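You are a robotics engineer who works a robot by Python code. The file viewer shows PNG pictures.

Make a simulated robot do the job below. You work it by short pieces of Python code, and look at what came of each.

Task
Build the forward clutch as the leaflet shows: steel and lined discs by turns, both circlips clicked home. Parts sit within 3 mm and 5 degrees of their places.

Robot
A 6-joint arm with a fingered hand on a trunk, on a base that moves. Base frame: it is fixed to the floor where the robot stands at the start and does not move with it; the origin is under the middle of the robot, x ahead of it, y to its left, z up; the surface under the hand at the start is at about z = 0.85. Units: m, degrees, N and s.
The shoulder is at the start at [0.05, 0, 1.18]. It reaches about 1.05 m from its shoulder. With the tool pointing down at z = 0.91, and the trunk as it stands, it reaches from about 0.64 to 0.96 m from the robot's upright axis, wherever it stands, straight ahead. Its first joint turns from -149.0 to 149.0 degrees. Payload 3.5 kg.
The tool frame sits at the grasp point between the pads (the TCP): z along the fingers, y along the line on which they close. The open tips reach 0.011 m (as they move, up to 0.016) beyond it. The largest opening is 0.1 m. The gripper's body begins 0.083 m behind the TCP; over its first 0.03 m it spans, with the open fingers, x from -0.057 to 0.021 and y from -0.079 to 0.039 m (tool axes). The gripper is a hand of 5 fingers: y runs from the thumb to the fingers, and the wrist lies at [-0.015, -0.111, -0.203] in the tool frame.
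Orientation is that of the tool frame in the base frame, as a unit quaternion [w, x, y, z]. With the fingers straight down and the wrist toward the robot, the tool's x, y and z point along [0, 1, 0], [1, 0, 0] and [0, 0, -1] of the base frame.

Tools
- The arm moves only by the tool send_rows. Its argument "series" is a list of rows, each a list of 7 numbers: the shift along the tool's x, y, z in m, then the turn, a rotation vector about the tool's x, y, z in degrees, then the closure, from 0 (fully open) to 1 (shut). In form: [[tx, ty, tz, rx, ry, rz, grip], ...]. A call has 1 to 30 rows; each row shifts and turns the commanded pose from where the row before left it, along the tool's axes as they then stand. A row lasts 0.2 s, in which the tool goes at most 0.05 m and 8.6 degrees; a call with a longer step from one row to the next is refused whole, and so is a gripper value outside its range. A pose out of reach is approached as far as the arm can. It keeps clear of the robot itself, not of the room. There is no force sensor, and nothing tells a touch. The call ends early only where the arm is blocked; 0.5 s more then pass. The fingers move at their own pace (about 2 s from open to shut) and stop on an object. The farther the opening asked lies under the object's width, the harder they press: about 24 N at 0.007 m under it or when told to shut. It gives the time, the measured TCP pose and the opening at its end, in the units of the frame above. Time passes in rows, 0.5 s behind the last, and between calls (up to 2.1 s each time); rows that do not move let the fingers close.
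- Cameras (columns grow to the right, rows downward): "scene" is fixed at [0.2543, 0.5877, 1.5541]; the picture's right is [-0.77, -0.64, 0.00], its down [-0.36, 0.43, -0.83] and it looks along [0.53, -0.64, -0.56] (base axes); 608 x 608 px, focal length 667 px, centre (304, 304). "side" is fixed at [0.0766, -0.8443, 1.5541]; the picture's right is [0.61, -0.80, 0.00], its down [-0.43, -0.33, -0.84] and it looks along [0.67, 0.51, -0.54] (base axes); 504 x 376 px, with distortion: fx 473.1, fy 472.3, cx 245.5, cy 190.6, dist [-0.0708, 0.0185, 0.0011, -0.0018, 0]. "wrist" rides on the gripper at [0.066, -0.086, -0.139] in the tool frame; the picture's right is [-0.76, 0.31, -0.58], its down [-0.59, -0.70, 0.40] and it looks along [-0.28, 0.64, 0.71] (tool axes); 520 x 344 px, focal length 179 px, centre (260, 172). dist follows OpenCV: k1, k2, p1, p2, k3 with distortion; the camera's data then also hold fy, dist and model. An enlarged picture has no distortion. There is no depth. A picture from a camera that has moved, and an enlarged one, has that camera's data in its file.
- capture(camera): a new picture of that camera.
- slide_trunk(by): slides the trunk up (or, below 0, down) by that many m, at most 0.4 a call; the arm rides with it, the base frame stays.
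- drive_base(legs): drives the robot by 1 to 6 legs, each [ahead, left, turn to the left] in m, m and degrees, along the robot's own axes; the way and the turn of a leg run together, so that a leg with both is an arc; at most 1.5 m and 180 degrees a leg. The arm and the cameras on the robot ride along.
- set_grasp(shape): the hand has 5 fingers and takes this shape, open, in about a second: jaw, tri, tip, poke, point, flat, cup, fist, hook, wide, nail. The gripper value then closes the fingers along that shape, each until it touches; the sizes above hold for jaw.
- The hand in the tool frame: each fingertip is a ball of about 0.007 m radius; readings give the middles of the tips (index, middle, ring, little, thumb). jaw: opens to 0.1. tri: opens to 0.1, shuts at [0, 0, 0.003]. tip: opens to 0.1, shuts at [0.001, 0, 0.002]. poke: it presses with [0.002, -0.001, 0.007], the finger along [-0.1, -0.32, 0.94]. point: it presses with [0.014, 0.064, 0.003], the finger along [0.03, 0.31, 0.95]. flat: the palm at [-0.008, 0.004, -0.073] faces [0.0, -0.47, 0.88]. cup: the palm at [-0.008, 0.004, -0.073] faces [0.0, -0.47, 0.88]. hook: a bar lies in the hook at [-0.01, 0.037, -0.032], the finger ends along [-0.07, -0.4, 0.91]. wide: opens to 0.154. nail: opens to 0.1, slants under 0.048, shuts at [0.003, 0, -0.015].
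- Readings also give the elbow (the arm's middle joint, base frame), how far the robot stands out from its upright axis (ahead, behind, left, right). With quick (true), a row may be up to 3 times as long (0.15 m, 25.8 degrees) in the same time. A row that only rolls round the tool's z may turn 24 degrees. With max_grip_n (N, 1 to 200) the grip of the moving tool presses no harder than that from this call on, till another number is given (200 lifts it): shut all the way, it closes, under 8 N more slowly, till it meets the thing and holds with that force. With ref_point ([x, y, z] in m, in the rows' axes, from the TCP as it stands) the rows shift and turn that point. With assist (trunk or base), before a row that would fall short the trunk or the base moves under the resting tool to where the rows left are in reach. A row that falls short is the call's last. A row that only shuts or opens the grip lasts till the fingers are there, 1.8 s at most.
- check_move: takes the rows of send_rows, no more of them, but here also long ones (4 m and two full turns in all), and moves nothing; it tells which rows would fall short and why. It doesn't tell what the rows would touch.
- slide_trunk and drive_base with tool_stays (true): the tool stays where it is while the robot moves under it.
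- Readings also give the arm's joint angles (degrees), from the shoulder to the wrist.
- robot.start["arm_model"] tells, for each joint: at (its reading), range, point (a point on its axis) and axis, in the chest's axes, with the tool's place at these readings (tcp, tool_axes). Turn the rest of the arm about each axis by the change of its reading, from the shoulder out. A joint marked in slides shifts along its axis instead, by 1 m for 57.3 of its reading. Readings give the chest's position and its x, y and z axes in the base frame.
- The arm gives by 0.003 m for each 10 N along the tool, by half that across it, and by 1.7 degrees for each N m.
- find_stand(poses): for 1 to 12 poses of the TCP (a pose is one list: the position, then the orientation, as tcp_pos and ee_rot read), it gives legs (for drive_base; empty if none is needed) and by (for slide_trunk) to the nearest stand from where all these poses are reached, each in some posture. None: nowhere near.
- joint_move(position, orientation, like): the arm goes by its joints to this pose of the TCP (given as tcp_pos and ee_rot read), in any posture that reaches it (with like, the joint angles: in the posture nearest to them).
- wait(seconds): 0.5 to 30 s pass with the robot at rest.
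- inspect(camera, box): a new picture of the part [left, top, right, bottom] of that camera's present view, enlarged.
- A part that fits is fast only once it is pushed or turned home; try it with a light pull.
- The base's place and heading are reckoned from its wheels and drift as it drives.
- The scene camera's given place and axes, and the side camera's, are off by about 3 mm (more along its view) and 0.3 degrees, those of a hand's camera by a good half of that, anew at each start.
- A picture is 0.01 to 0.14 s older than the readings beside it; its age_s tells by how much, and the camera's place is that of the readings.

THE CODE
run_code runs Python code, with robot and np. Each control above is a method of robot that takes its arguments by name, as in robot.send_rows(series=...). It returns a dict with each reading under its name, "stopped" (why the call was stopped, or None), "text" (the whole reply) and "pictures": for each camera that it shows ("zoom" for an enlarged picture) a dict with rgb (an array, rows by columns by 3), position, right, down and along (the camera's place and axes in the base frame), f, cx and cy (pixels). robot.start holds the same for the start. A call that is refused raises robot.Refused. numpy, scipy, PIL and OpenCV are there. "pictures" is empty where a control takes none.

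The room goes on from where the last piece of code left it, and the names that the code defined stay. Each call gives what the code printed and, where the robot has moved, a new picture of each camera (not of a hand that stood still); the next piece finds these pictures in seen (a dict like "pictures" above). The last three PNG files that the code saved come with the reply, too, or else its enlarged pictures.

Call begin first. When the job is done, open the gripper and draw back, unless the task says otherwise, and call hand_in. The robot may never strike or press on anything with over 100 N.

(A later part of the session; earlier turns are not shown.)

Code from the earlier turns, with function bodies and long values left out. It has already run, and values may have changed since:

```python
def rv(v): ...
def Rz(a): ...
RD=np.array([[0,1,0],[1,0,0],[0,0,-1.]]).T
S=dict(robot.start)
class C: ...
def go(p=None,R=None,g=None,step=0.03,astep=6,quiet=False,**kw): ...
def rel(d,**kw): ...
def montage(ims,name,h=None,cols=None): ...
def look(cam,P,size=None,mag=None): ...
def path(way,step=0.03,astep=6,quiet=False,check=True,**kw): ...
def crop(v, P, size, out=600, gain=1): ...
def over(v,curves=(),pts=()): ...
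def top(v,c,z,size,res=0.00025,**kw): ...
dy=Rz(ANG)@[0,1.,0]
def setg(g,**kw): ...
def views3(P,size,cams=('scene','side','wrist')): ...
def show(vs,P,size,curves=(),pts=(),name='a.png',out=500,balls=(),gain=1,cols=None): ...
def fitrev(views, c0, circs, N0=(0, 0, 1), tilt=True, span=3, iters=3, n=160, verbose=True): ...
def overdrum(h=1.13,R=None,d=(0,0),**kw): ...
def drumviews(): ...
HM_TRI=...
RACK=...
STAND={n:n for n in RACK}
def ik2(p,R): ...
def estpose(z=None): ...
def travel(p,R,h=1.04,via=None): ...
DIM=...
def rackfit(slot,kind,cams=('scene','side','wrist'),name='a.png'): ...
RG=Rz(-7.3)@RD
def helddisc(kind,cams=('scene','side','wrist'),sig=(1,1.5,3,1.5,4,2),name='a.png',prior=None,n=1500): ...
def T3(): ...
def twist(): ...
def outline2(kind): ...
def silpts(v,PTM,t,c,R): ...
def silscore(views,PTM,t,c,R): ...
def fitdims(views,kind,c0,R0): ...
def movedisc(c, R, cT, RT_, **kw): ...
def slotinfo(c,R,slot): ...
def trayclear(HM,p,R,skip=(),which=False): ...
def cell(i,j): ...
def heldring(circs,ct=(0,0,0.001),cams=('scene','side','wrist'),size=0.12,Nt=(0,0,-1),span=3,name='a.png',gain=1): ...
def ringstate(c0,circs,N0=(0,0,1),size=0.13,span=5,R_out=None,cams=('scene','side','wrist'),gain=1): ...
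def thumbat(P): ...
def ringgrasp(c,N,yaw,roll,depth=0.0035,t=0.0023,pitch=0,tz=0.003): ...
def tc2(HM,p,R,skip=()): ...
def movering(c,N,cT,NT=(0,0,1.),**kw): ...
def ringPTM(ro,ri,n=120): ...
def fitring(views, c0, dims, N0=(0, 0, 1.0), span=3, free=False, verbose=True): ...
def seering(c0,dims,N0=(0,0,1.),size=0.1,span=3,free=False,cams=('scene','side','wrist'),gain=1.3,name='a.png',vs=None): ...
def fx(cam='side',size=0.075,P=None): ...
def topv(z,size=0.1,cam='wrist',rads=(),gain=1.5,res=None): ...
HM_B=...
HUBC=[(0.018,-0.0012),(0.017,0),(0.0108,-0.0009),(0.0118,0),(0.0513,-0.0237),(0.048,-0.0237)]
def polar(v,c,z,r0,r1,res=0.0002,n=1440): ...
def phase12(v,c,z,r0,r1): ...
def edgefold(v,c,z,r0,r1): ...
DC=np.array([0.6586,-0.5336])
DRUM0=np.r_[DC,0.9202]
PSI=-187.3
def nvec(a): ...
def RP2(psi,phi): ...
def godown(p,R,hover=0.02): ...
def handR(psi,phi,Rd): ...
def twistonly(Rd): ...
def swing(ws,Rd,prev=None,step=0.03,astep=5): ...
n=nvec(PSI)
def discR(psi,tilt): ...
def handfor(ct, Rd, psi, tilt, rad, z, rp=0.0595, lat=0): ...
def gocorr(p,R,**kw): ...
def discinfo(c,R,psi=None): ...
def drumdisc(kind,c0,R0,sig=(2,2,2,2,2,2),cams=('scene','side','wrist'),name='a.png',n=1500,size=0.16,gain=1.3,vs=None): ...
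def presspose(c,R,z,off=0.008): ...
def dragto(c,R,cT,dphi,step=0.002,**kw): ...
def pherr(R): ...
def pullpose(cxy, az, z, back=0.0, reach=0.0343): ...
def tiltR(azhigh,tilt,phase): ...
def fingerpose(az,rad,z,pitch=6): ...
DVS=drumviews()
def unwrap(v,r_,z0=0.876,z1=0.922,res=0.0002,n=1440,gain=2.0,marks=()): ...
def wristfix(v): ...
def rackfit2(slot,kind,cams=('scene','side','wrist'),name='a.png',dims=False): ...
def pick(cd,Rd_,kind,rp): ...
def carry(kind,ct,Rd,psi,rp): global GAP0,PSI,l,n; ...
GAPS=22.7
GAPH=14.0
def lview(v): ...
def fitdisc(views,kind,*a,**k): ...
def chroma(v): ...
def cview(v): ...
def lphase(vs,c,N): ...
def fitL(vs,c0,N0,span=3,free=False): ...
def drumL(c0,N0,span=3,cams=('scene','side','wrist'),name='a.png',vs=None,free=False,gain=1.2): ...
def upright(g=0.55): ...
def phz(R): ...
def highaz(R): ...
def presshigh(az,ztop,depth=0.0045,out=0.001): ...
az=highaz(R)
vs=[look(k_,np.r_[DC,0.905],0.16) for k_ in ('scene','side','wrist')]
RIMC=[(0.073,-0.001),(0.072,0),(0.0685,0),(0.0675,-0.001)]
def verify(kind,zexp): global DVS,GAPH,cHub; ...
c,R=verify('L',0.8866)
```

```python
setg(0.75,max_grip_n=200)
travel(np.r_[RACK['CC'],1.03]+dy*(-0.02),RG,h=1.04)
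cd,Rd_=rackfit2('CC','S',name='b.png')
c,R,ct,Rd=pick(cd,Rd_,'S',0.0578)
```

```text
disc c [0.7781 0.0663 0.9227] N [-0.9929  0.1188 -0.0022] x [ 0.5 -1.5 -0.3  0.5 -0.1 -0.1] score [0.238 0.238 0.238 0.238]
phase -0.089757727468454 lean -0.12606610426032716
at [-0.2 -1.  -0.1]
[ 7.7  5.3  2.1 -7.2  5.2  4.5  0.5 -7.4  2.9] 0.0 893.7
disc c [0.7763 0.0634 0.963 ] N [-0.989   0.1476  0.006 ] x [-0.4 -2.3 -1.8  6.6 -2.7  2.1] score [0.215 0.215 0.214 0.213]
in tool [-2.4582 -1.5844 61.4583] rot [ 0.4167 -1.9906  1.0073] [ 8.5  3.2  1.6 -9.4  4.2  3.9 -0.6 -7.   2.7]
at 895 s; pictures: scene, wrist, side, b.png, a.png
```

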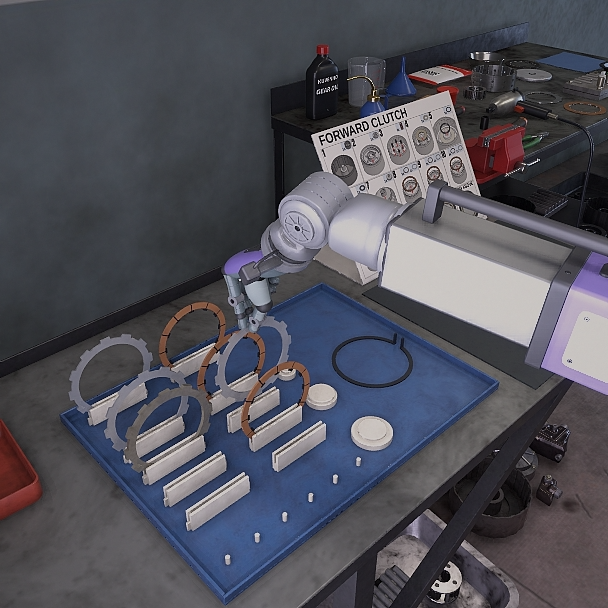

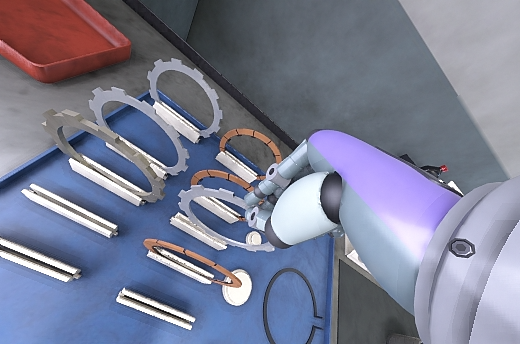

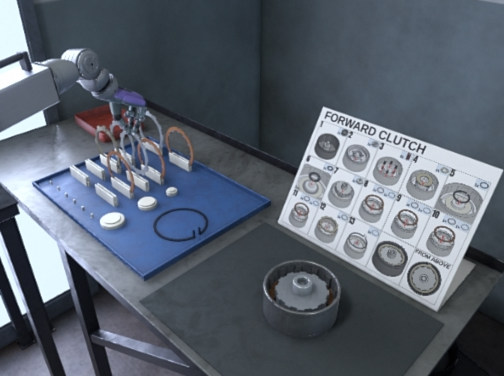

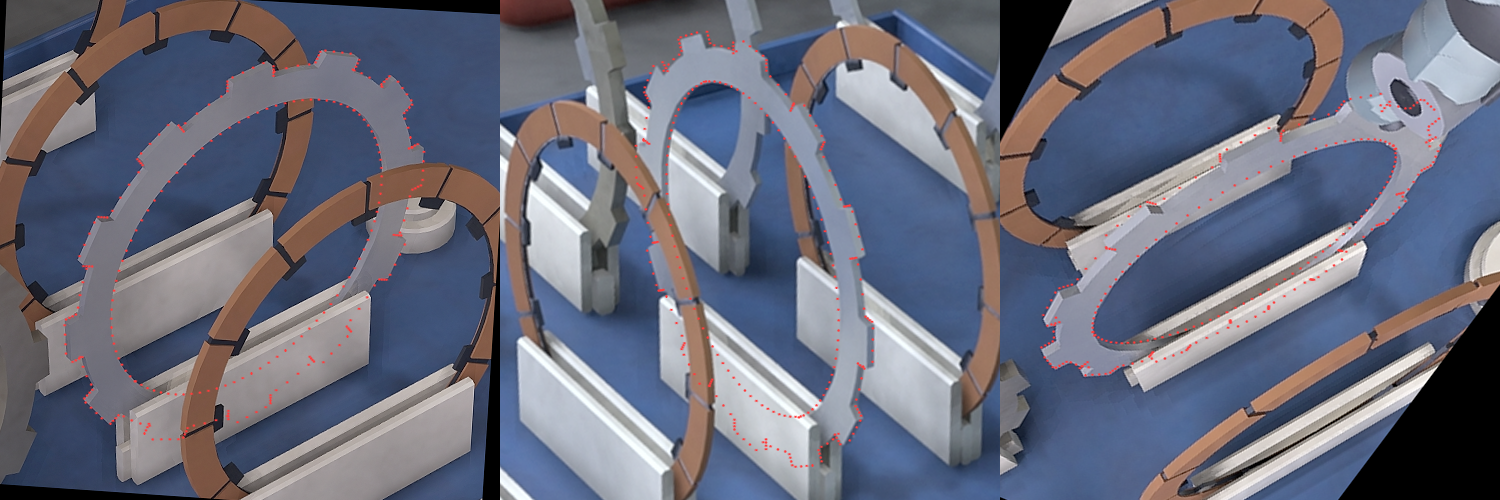

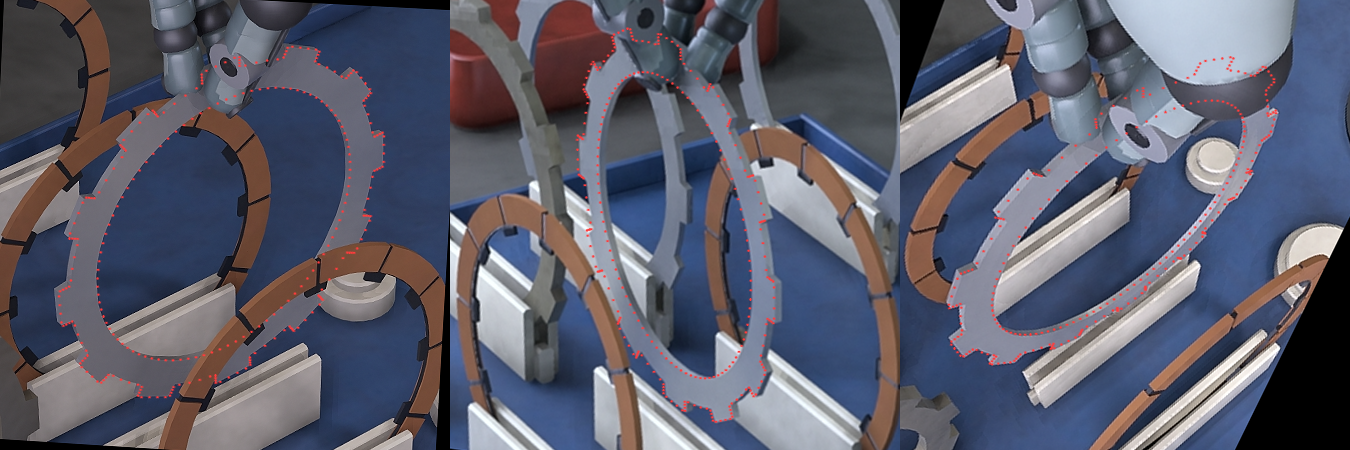

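```python
STAND['CC']=None;GAP0=GAPS
c,R,ct,Rd=carry('S',ct,Rd,-187.3,0.058)
def lower1(kind,ct,Rd,rp,tilt,zp,rad=0.0795):
    p,Rh=handfor(ct,Rd,PSI,tilt,rad,zp+0.026,rp=rp)
    gocorr(p,Rh,step=0.01,astep=3,quiet=True)
    rel([0,0,-0.026],step=0.007,quiet=True)
    c,R,ct,Rd,vs=helddisc(kind,prior=(ct,Rd),sig=(1.5,2,3,3,3,2),name='b.png');discinfo(c,R);return c,R,ct,Rd
c,R,ct,Rd=lower1('S',ct,Rd,0.058,15,0.945)
```

```text
t 909.1 p [ 0.5744 -0.5231  0.9905] err mm [-0.9 -0.2  0.5] rot err [-0.03  0.07 -0.04] gap 0.0 q [54.0, 85.3, 0.0, 6.3, 35.1, -55.6, 118.6] 
disc c [ 0.6373 -0.5323  0.9818] N [ 0.4904 -0.0082  0.8715] x [ -0.9   2.6  11.9   2.4 -10.8   4.9] score [0.129 0.126 0.123 0.123]
in tool [ 0.988  -1.3832 63.166 ] rot [-20.0586  -7.2613   1.9873] [ 9.   1.7  0.4 -9.7 -5.6 -0.2  0.   6.8 -1.8]
disc: d 21.3 lat 1.4 z 0.9818 tilt(near up) 29.2 roll 3.1 phase err 6.9 (az 179.6)
disc c [ 0.6364 -0.5338  0.9338] N [0.2693 0.0021 0.963 ] x [-0.7  2.9  3.9  2.4 -0.6  2.2] score [0.129 0.129 0.128 0.128]
in tool [ 3.8497 -4.5936 65.5172] rot [-20.4781  -9.7434   0.0066] [  8.8   1.7  -0.6 -10.2  -5.    0.    0.1   9.   -1.4]
disc: d 21.9 lat 3.1 z 0.9338 tilt(near up) 15.5 roll 2.1 phase err 2.1 (az 174.8)
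at 915 s; pictures: scene, wrist, side, a.png, b.png
```

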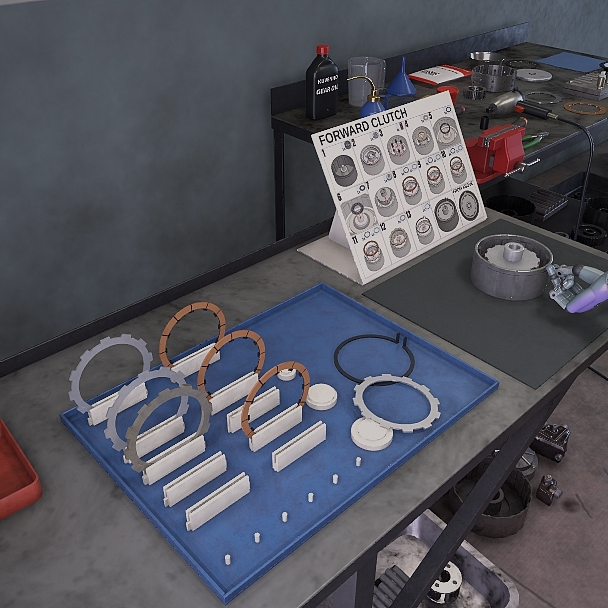

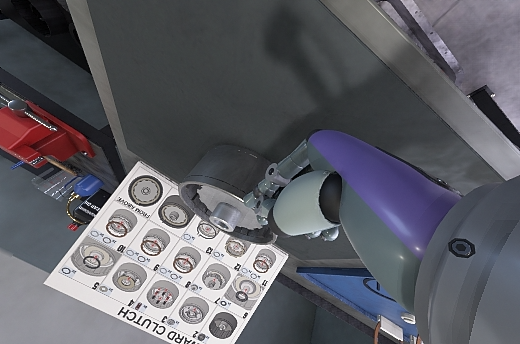

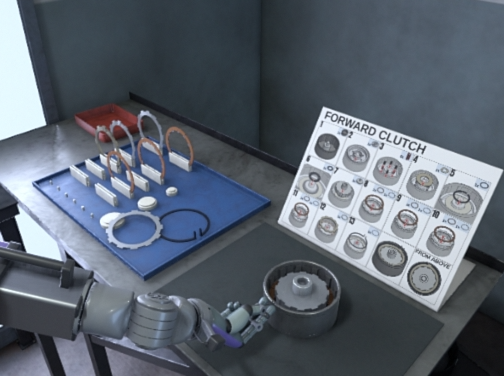

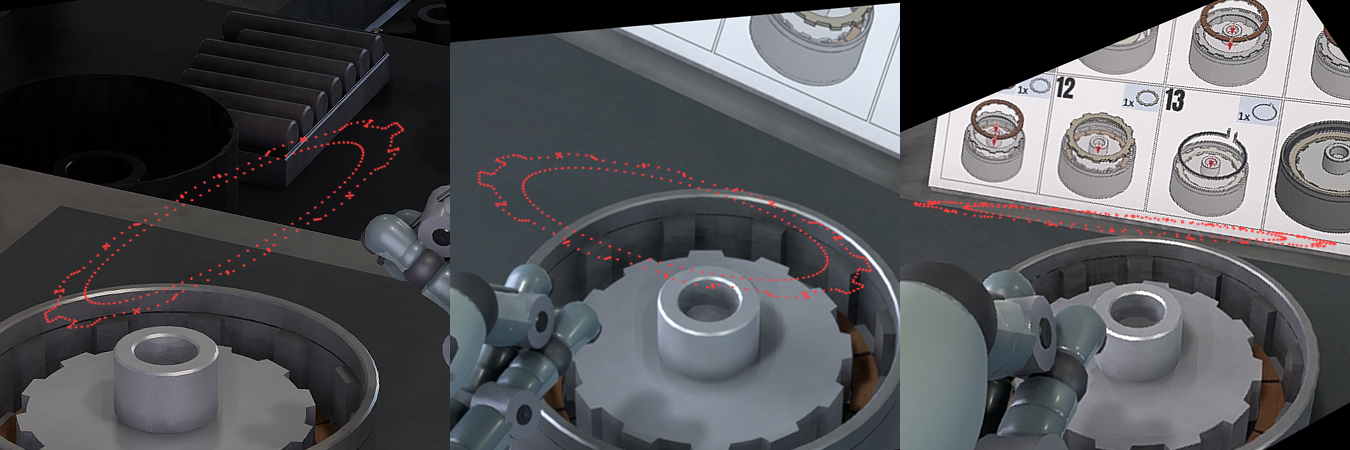

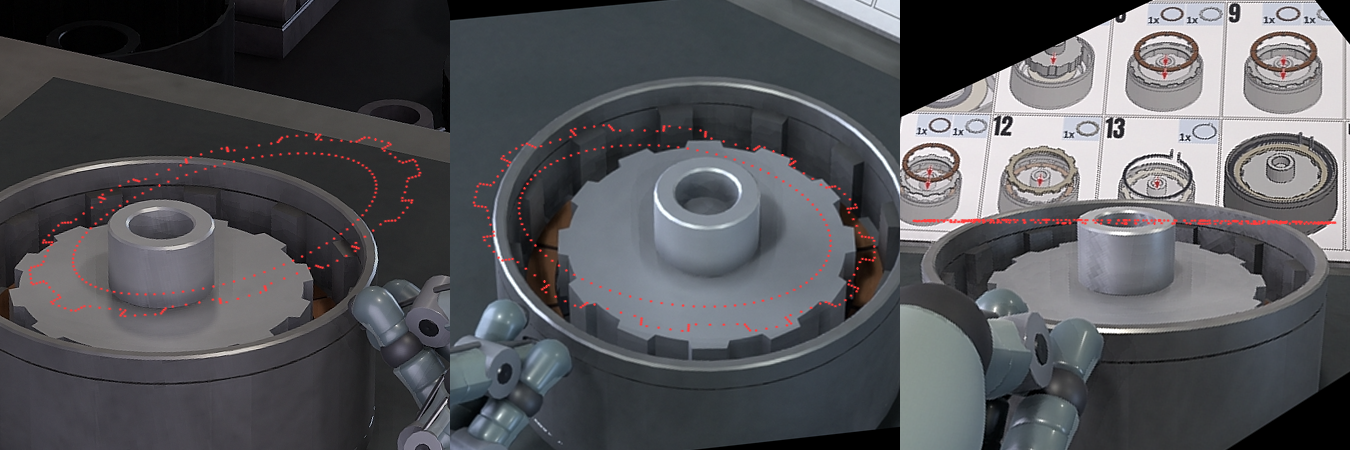

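```python
rel(n*0.02,quiet=True);setg(0.6)
upright(0.6)
RR=Rz(-30)@RD
travel(np.array([0.64,-0.19,0.98]),RR,h=1.0)
c0=np.array([0.63,-0.09,0.862])
vs=views3(c0,0.25)
montage([top(v,c0,0.862,0.28,res=0.0005,gain=1.2) for v in vs],'a.png')
```

```text
at 929 s; pictures: scene, wrist, side, a.png
```

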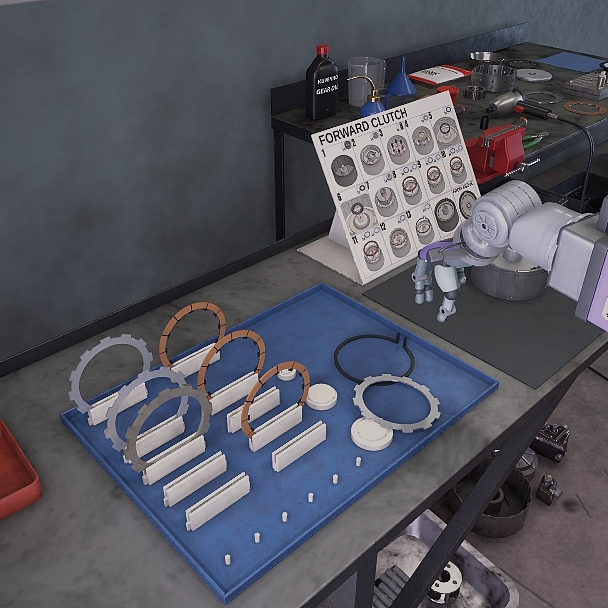

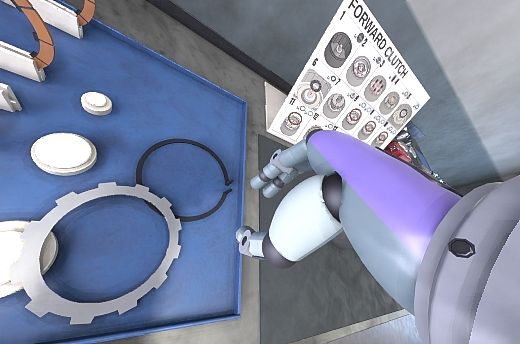

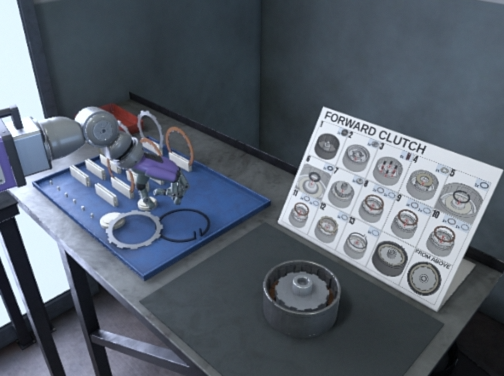

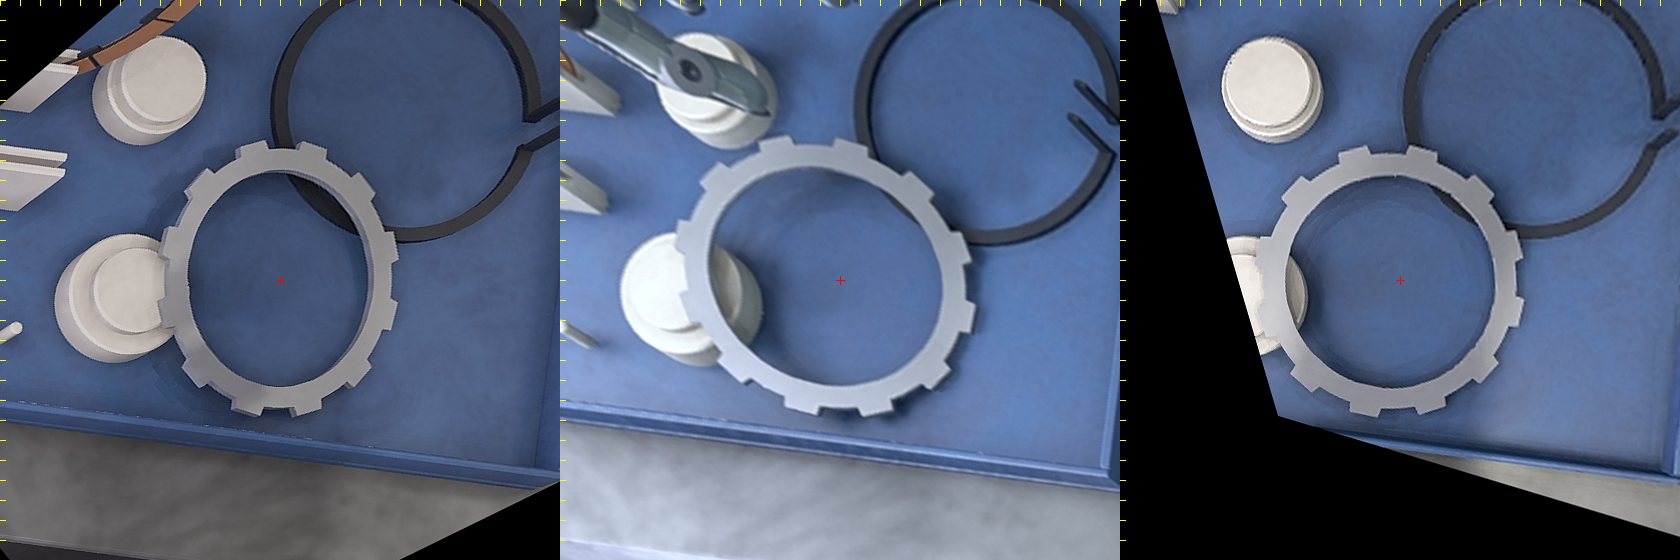

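```python
def freedisc(kind,c0,R0,sig=(3,3,2,3,3,3),n=2500,name='a.png',size=0.17,vs=None,cams=('scene','side','wrist')):
    vs=vs or [look(k_,np.array(c0),0.17) for k_ in cams]
    c,R=fitdisc(vs,kind,np.array(c0),R0,sig=sig,n=n)
    montage([over(crop(v,c,size,500,1.2),[silpts(v,outline2(kind),DIM[kind]['t'],c,R)[0]]) for v in vs],name)
    N=R[:,2]*np.sign(R[2,2]);print('tilt',round(np.degrees(np.arccos(N[2])),1),'high az',round(highaz(R),1),'tooth az',round(np.degrees(np.arctan2(R[1,0],R[0,0])),1))
    return c,R
c,R=freedisc('S',[0.630,-0.085,0.8635],tiltR(85,7,75))
for a in range(0,360,15):
    P_=c+R@nvec(a)*0.0575;print(a,np.round(P_,4),end=' | ')
```

```text
disc c [ 0.6284 -0.0866  0.8647] N [-0.0531 -0.1115  0.9924] x [-1.8  1.2  1.4 -2.6 -0.   2.8] score [0.281 0.28  0.28  0.28 ]
tilt 7.1 high az 64.5 tooth az 77.6
0 [ 0.6407 -0.0309  0.8716] | 15 [ 0.6257 -0.0296  0.871 ] | 30 [ 0.611  -0.0321  0.8699] | 45 [ 0.5974 -0.0384  0.8685] | 60 [ 0.586  -0.0479  0.8668] | 75 [ 0.5774 -0.0601  0.8649] | 90 [ 0.5723 -0.0741  0.8631] | 105 [ 0.571  -0.089   0.8614] | 120 [ 0.5737 -0.1037  0.8599] | 135 [ 0.5801 -0.1172  0.8587] | 150 [ 0.5897 -0.1287  0.8579] | 165 [ 0.602  -0.1372  0.8576] | 180 [ 0.6161 -0.1424  0.8578] | 195 [ 0.6311 -0.1437  0.8584] | 210 [ 0.6458 -0.1412  0.8595] | 225 [ 0.6594 -0.1349  0.8609] | 240 [ 0.6708 -0.1254  0.8626] | 255 [ 0.6794 -0.1132  0.8644] | 270 [ 0.6845 -0.0992  0.8663] | 285 [ 0.6858 -0.0843  0.868 ] | 300 [ 0.6831 -0.0696  0.8695] | 315 [ 0.6767 -0.0561  0.8707] | 330 [ 0.6671 -0.0446  0.8715] | 345 [ 0.6548 -0.036   0.8718] |
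at 929 s; pictures: a.png
```

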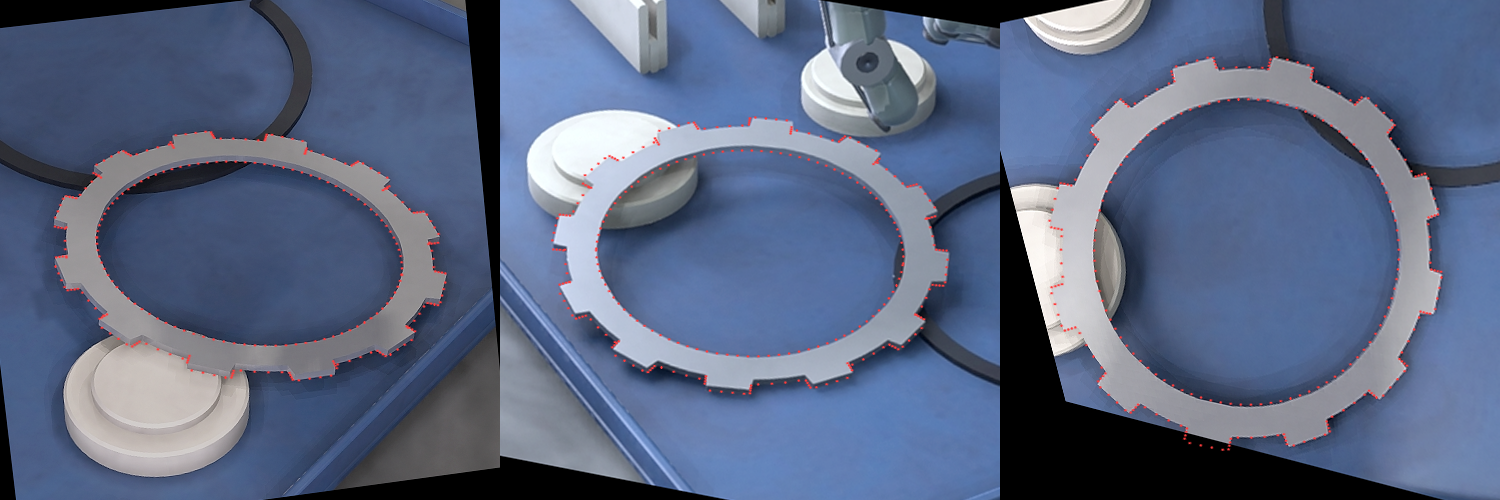

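```python
cF,RF=c.copy(),R.copy()
azF=32.6;Pg=cF+RF@nvec(315)*0.0585
Rh=RP2(azF,0);p=np.r_[Pg[:2],0.8682]
print(ik2(p,Rh),trayclear(HM_TRI,p+[0,0,0.005],Rh,which=True),tc2(HM_B,p,Rh))
setg(0.78,max_grip_n=8)
go(np.r_[p[:2],0.96],Rh,quiet=True)
godown(p,Rh,hover=0.025)
pe,Re=estpose()
vs=views3(Pg,0.09)
show(vs,Pg,0.09,balls=(pe+np.array(S['fingertips'])@Re.T)[[0,1,4]])
```

```text
([13, 79, 0, 5, 32, -56, -59], 0.0) ('floor', 8.7) ('L2', np.float64(33.9))
at [ 0.1 -0.2  1.1]
at 936 s; pictures: scene, wrist, side, a.png
```

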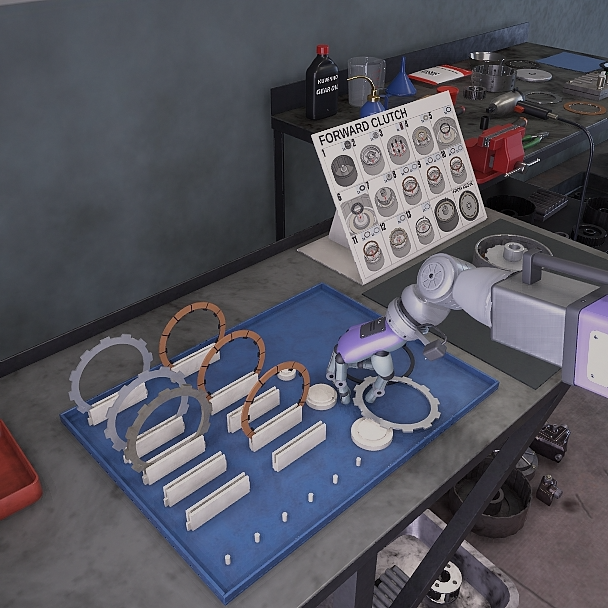

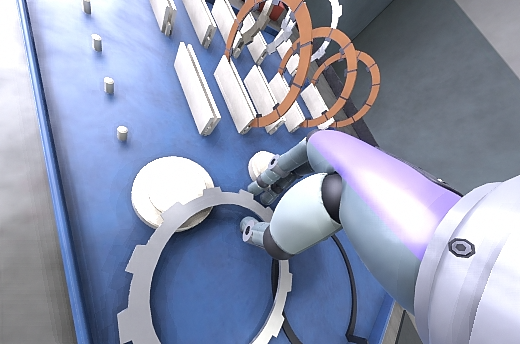

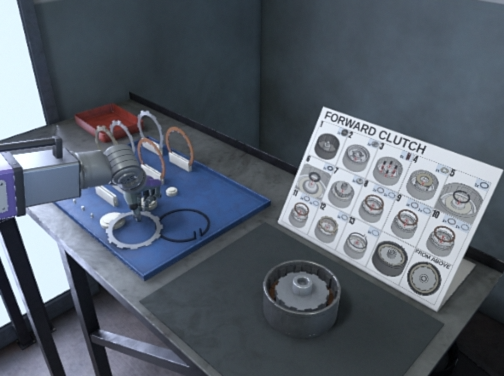

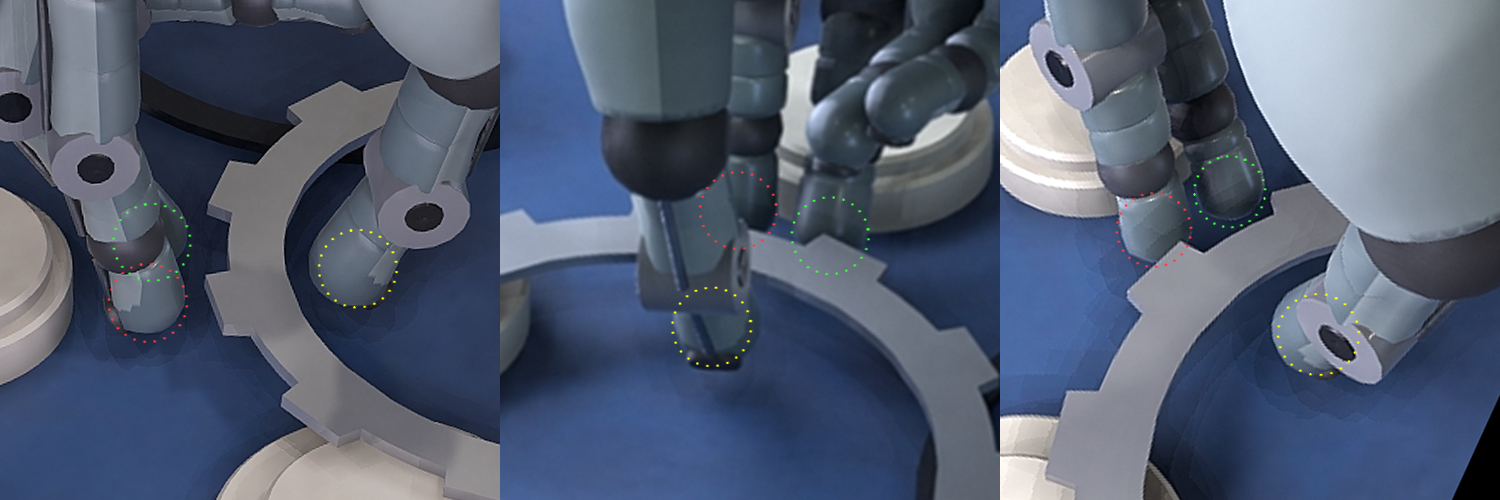

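```python
rel([0,0,-0.001],quiet=True)
for i in range(3): print(setg(0.98,max_grip_n=8)[[0,1,4]].ravel()*1000,S['finger_gap'],S['t'])
pe,Re=estpose()
vs=views3(Pg,0.09)
show(vs,Pg,0.09,balls=(pe+np.array(S['fingertips'])@Re.T)[[0,1,4]])
c,R=freedisc('S',cF,RF,name='b.png')
```

```text
[ 7.   6.9  2.2 -9.   4.7  2.9  0.7 -7.1  1.4] 0.0041 938.6
[ 8.6  6.6  2.  -8.8  5.1  3.6  0.  -8.5  2.1] 0.0018 939.3
[ 9.2  8.   2.  -7.8  4.9  4.2  0.5 -8.2  3.2] 0.0 940.1
disc c [ 0.628  -0.0882  0.8676] N [-0.1378 -0.0955  0.9858] x [-1.2 -0.   3.  -5.2 -0.1  2.5] score [0.238 0.238 0.238 0.238]
tilt 9.7 high az 34.7 tooth az 80.0
at 940 s; pictures: scene, wrist, side, a.png, b.png
```

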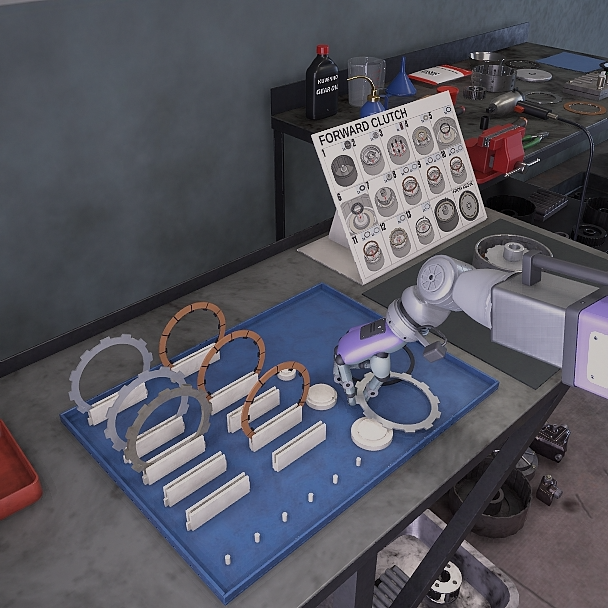

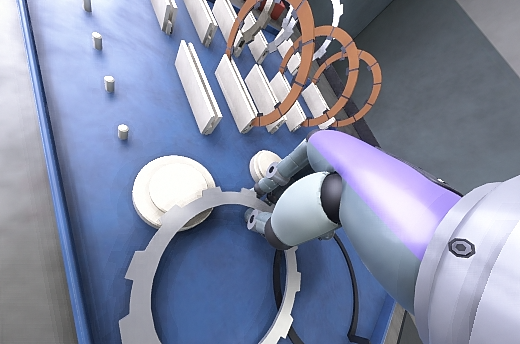

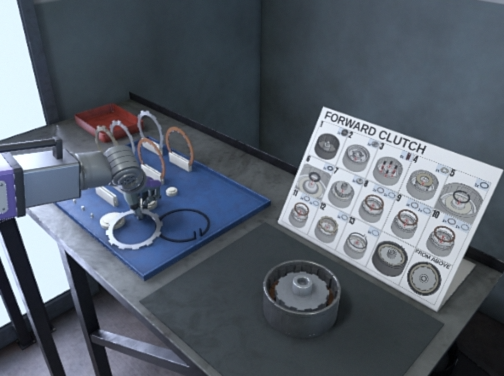

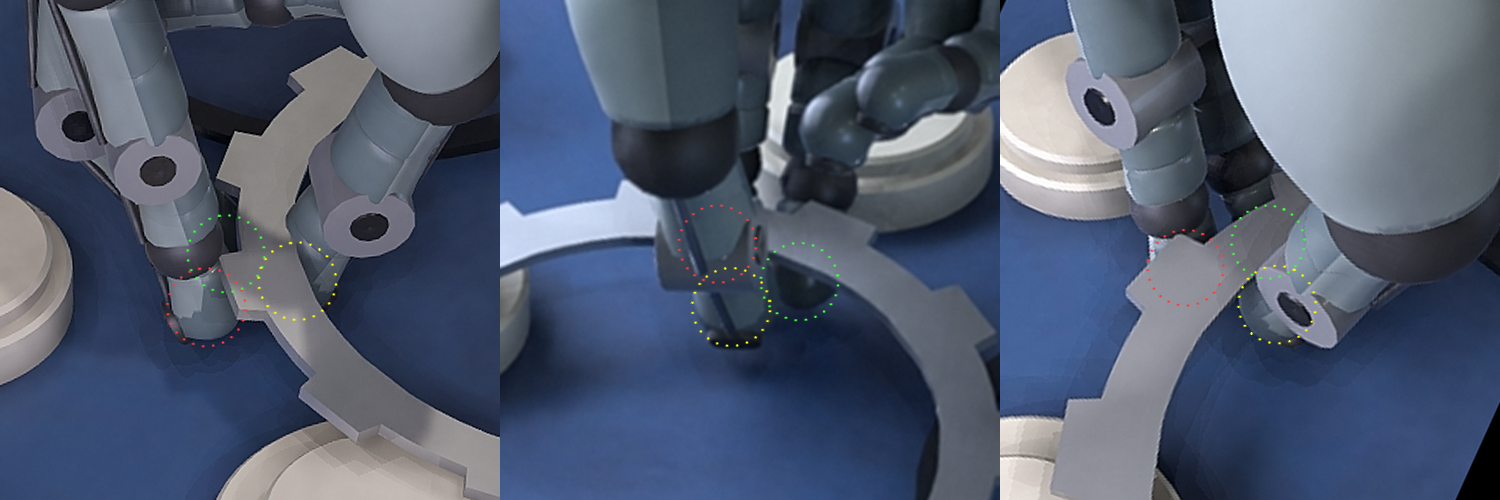

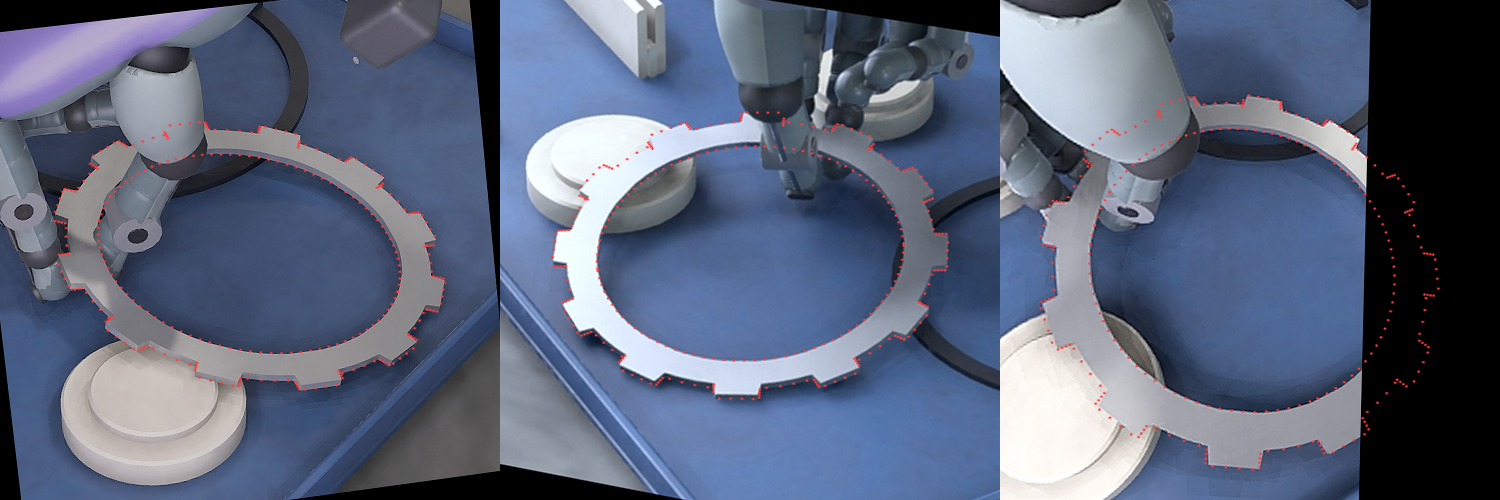

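```python
u=nvec(azF)
print(setg(1.0,max_grip_n=8)[[0,1,4]].ravel()*1000,S['finger_gap'])
rel(np.array([0,0,0.03])-u*0.006,step=0.006,quiet=True)
print(np.array(S['fingertips'])[[0,1,4]].ravel()*1000)
rel(np.array([0,0,0.03])-u*0.014,step=0.006,quiet=True)
print(np.array(S['fingertips'])[[0,1,4]].ravel()*1000)
pe,Re=estpose()
tl=np.degrees(np.arcsin((pe[2]+0.008-0.856)/0.122))
R0=tiltR(azF,tl,80)
c,R=freedisc('S',pe+[0,0,0.008]-(R0@nvec(azF-80))*0.057,R0,sig=(3,3,3,5,5,4),n=3000)
vs=views3(pe,0.07);show(vs,pe,0.07,name='b.png')
```

```text
[ 8.1  5.6  1.2 -8.4  3.8  2.9  0.  -6.8  2.2] 0.0013
[ 8.   5.4  2.1 -9.3  3.3  3.8  0.2 -4.7  2. ]
[  9.1   5.2   2.  -10.1   3.7   3.1   0.2  -3.7   1.6]
disc c [ 0.6278 -0.0933  0.9015] N [-0.516  -0.4451  0.7319] x [-1.9 -5.6  1.3  2.4 -5.6  5.5] score [0.247 0.247 0.246 0.246]
tilt 43.0 high az 40.8 tooth az 96.1
at 944 s; pictures: scene, wrist, side, a.png, b.png
```

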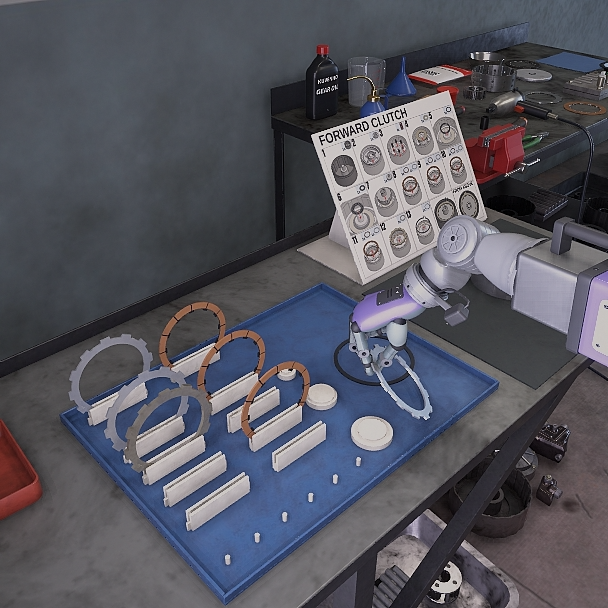

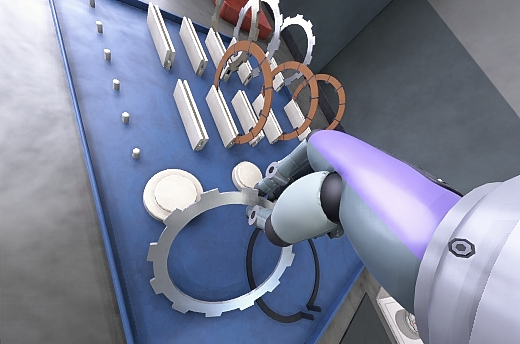

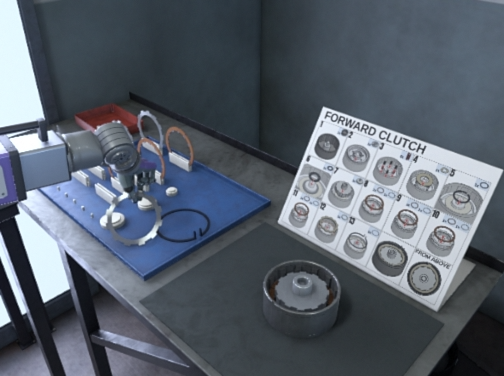

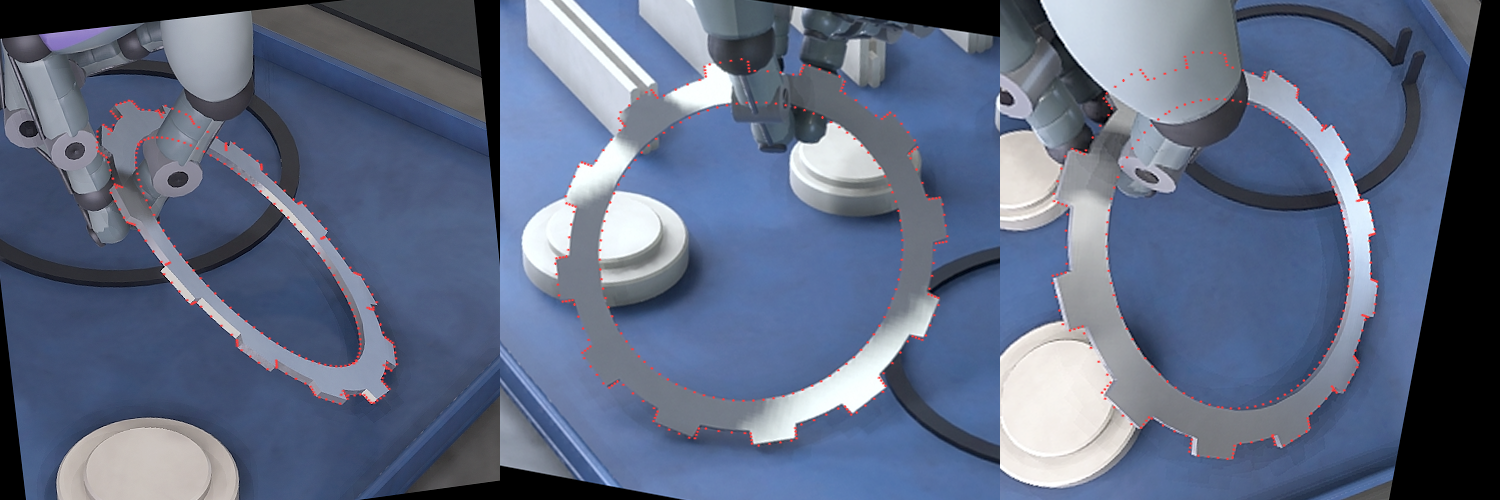

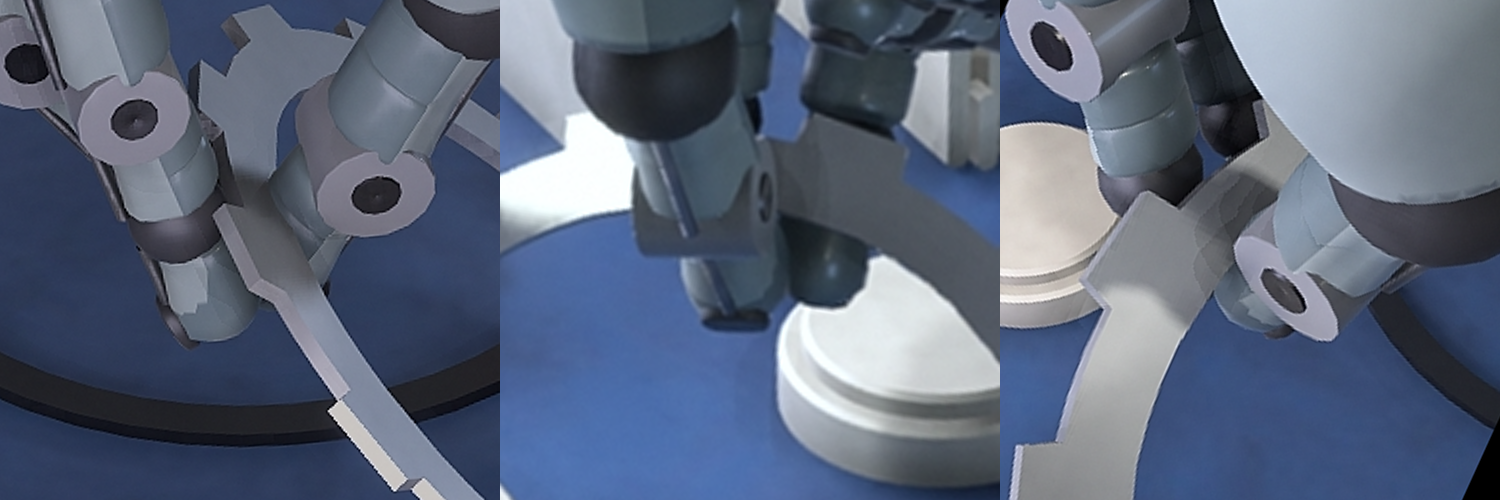

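```python
import inspect
c,R=freedisc('S',c,R,sig=(1,1,1,1,1,1),size=0.22)
print(c,R, np.array(S['fingertips']))
```

```text
disc c [ 0.6277 -0.0932  0.9017] N [-0.5156 -0.4464  0.7314] x [ 0.2  0.   0.1  0.  -0.1  0. ] score [0.248 0.248 0.248 0.248]
tilt 43.0 high az 40.9 tooth az 96.1
[ 0.6277 -0.0932  0.9017] [[-0.0941 -0.8516 -0.5156]
 [ 0.8779  0.1732 -0.4464]
 [ 0.4694 -0.4947  0.7314]] [[ 0.0091  0.0052  0.002 ]
 [-0.0101  0.0037  0.0031]
 [-0.0221 -0.0188 -0.0553]
 [-0.032  -0.0167 -0.0622]
 [ 0.0002 -0.0037  0.0016]]
at 944 s; pictures: a.png
```

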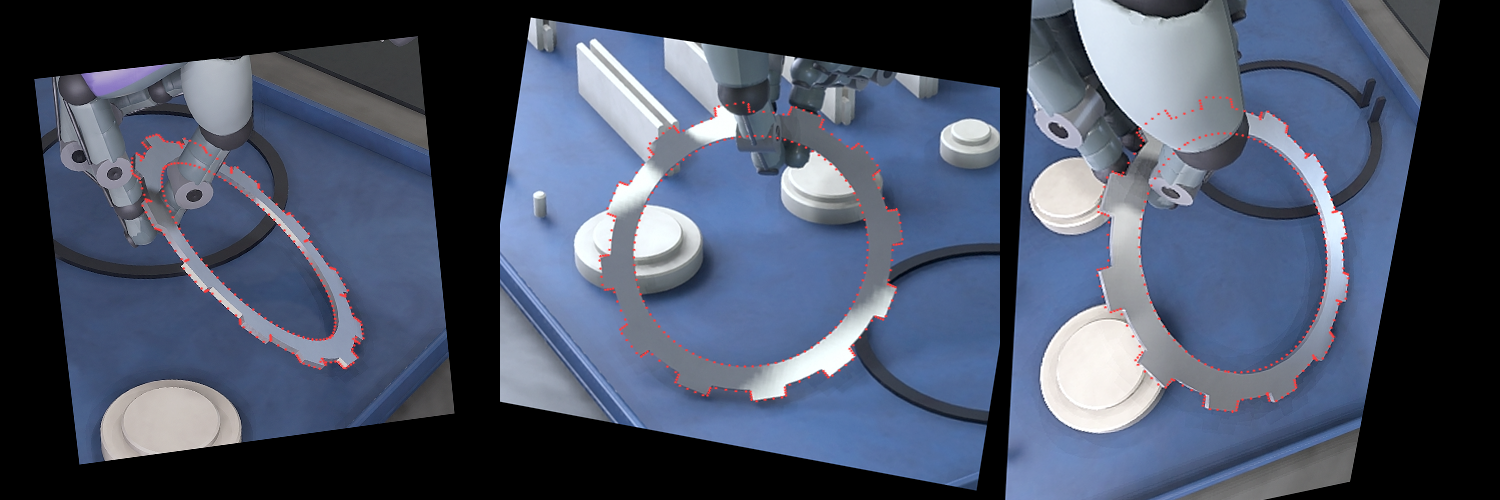

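```python
uu=nvec(38)
L_=0.122
def arcstep(t0,t1,n=4):
    way=[];p0=C.p.copy()
    for t in np.linspace(t0,t1,n+1)[1:]:
        d=uu*L_*(np.cos(np.radians(t))-np.cos(np.radians(t0)))+np.array([0,0,1.])*L_*(np.sin(np.radians(t))-np.sin(np.radians(t0)))
        way.append((p0+d,C.R,C.g))
    path(way,step=0.004)
foot=c-nvec(41)*0.065*np.cos(np.radians(43));foot[2]=0.856
arcstep(43,62)
Rg=rv(nvec(41-90)*19)@R;cg=foot+ (nvec(41)*np.cos(np.radians(62))+np.array([0,0,np.sin(np.radians(62))]))*0.065
c,R=freedisc('S',cg,Rg,sig=(4,4,3,5,5,5),size=0.22);print(np.array(S['fingertips']))
```

```text
t 947.1 p [ 0.6357 -0.0851  0.9535] err mm [0.7 0.6 1.6] rot err [-0.   0.  -0.4] gap 0.0 q [17.6, 87.4, 0.0, 2.5, 30.5, -64.9, -57.5] 
disc c [ 0.6147 -0.1036  0.9142] N [-0.6189 -0.6223  0.4792] x [ 1.1 -0.2  0.1  3.2 -2.3  0.6] score [0.228 0.228 0.228 0.228]
tilt 61.4 high az 45.2 tooth az 109.5
[[ 0.0076  0.0049  0.0025]
 [-0.0079  0.0031  0.0037]
 [-0.0229 -0.0193 -0.0499]
 [-0.0313 -0.0163 -0.0577]
 [-0.0009 -0.0047  0.0022]]
at 947 s; pictures: scene, wrist, side, a.png
```

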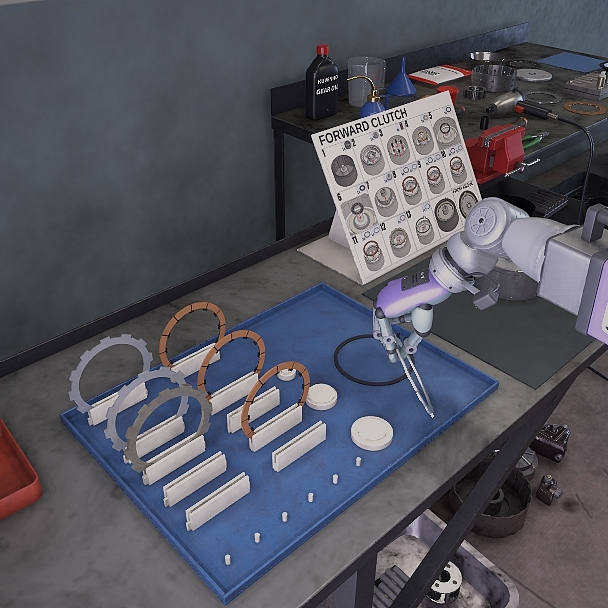

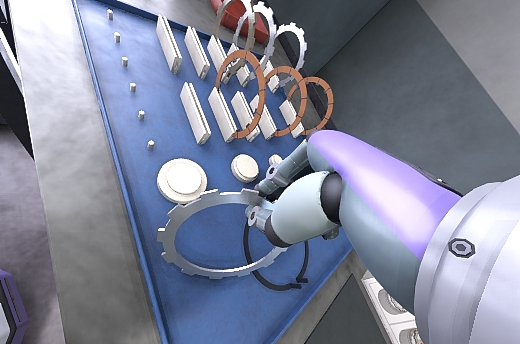

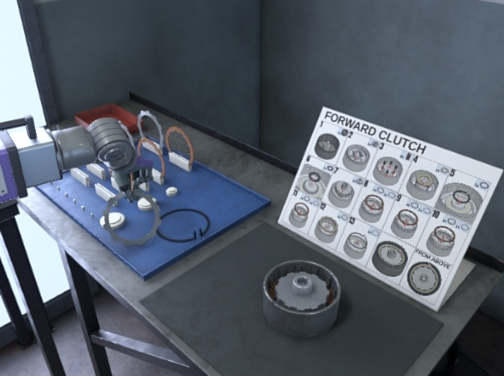

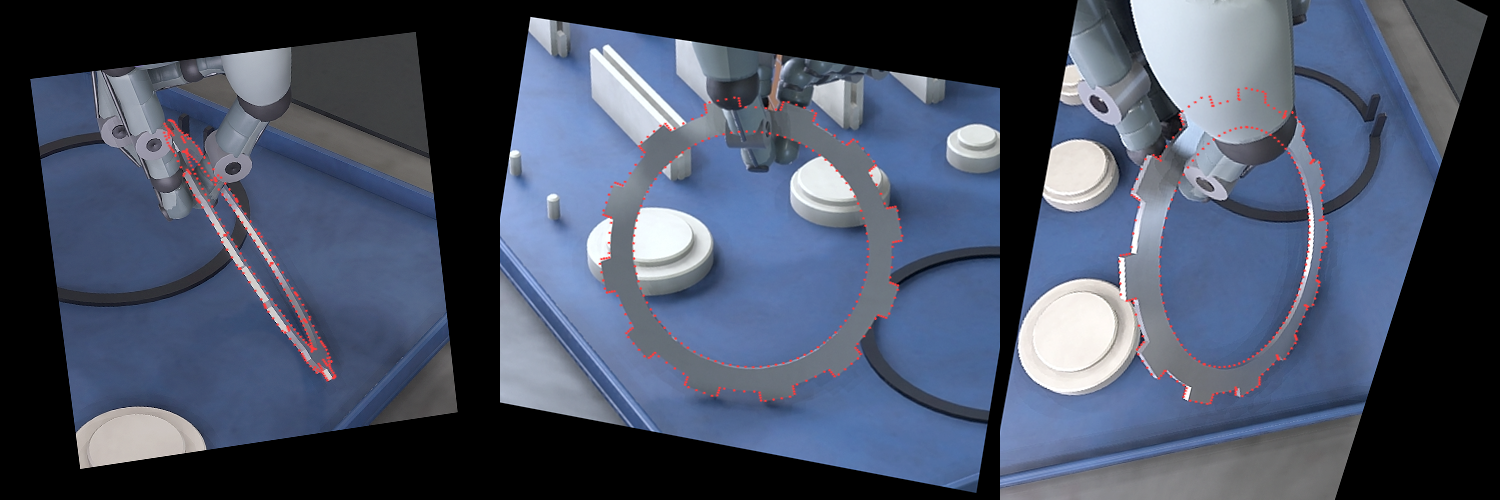

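```python
uu=nvec(44)
foot=c-nvec(45)*0.065*np.cos(np.radians(61.4));foot[2]=0.856
arcstep(62,80)
Rg=rv(nvec(45-90)*18)@R;cg=foot+ (nvec(45)*np.cos(np.radians(80))+np.array([0,0,np.sin(np.radians(80))]))*0.065
c,R=freedisc('S',cg,Rg,sig=(4,4,3,5,5,5),size=0.22);print(np.array(S['fingertips']))
```

```text
t 949.9 p [ 0.6096 -0.1108  0.9652] err mm [ 0.6 -0.   0.9] rot err [-0.   0.  -0.4] gap 0.0 q [21.2, 88.8, 0.0, 1.5, 31.5, -67.9, -60.1] 
disc c [ 0.6007 -0.1184  0.9206] N [-0.7833 -0.5901  0.1953] x [-0.1 -0.7  0.6 -5.4  6.4 -0.3] score [0.221 0.221 0.221 0.22 ]
tilt 78.7 high az 37.0 tooth az 116.4
[[ 0.0076  0.0049  0.0025]
 [-0.0079  0.0031  0.0037]
 [-0.0229 -0.0193 -0.0499]
 [-0.0313 -0.0163 -0.0577]
 [-0.0009 -0.0047  0.0022]]
at 950 s; pictures: scene, wrist, side, a.png
```

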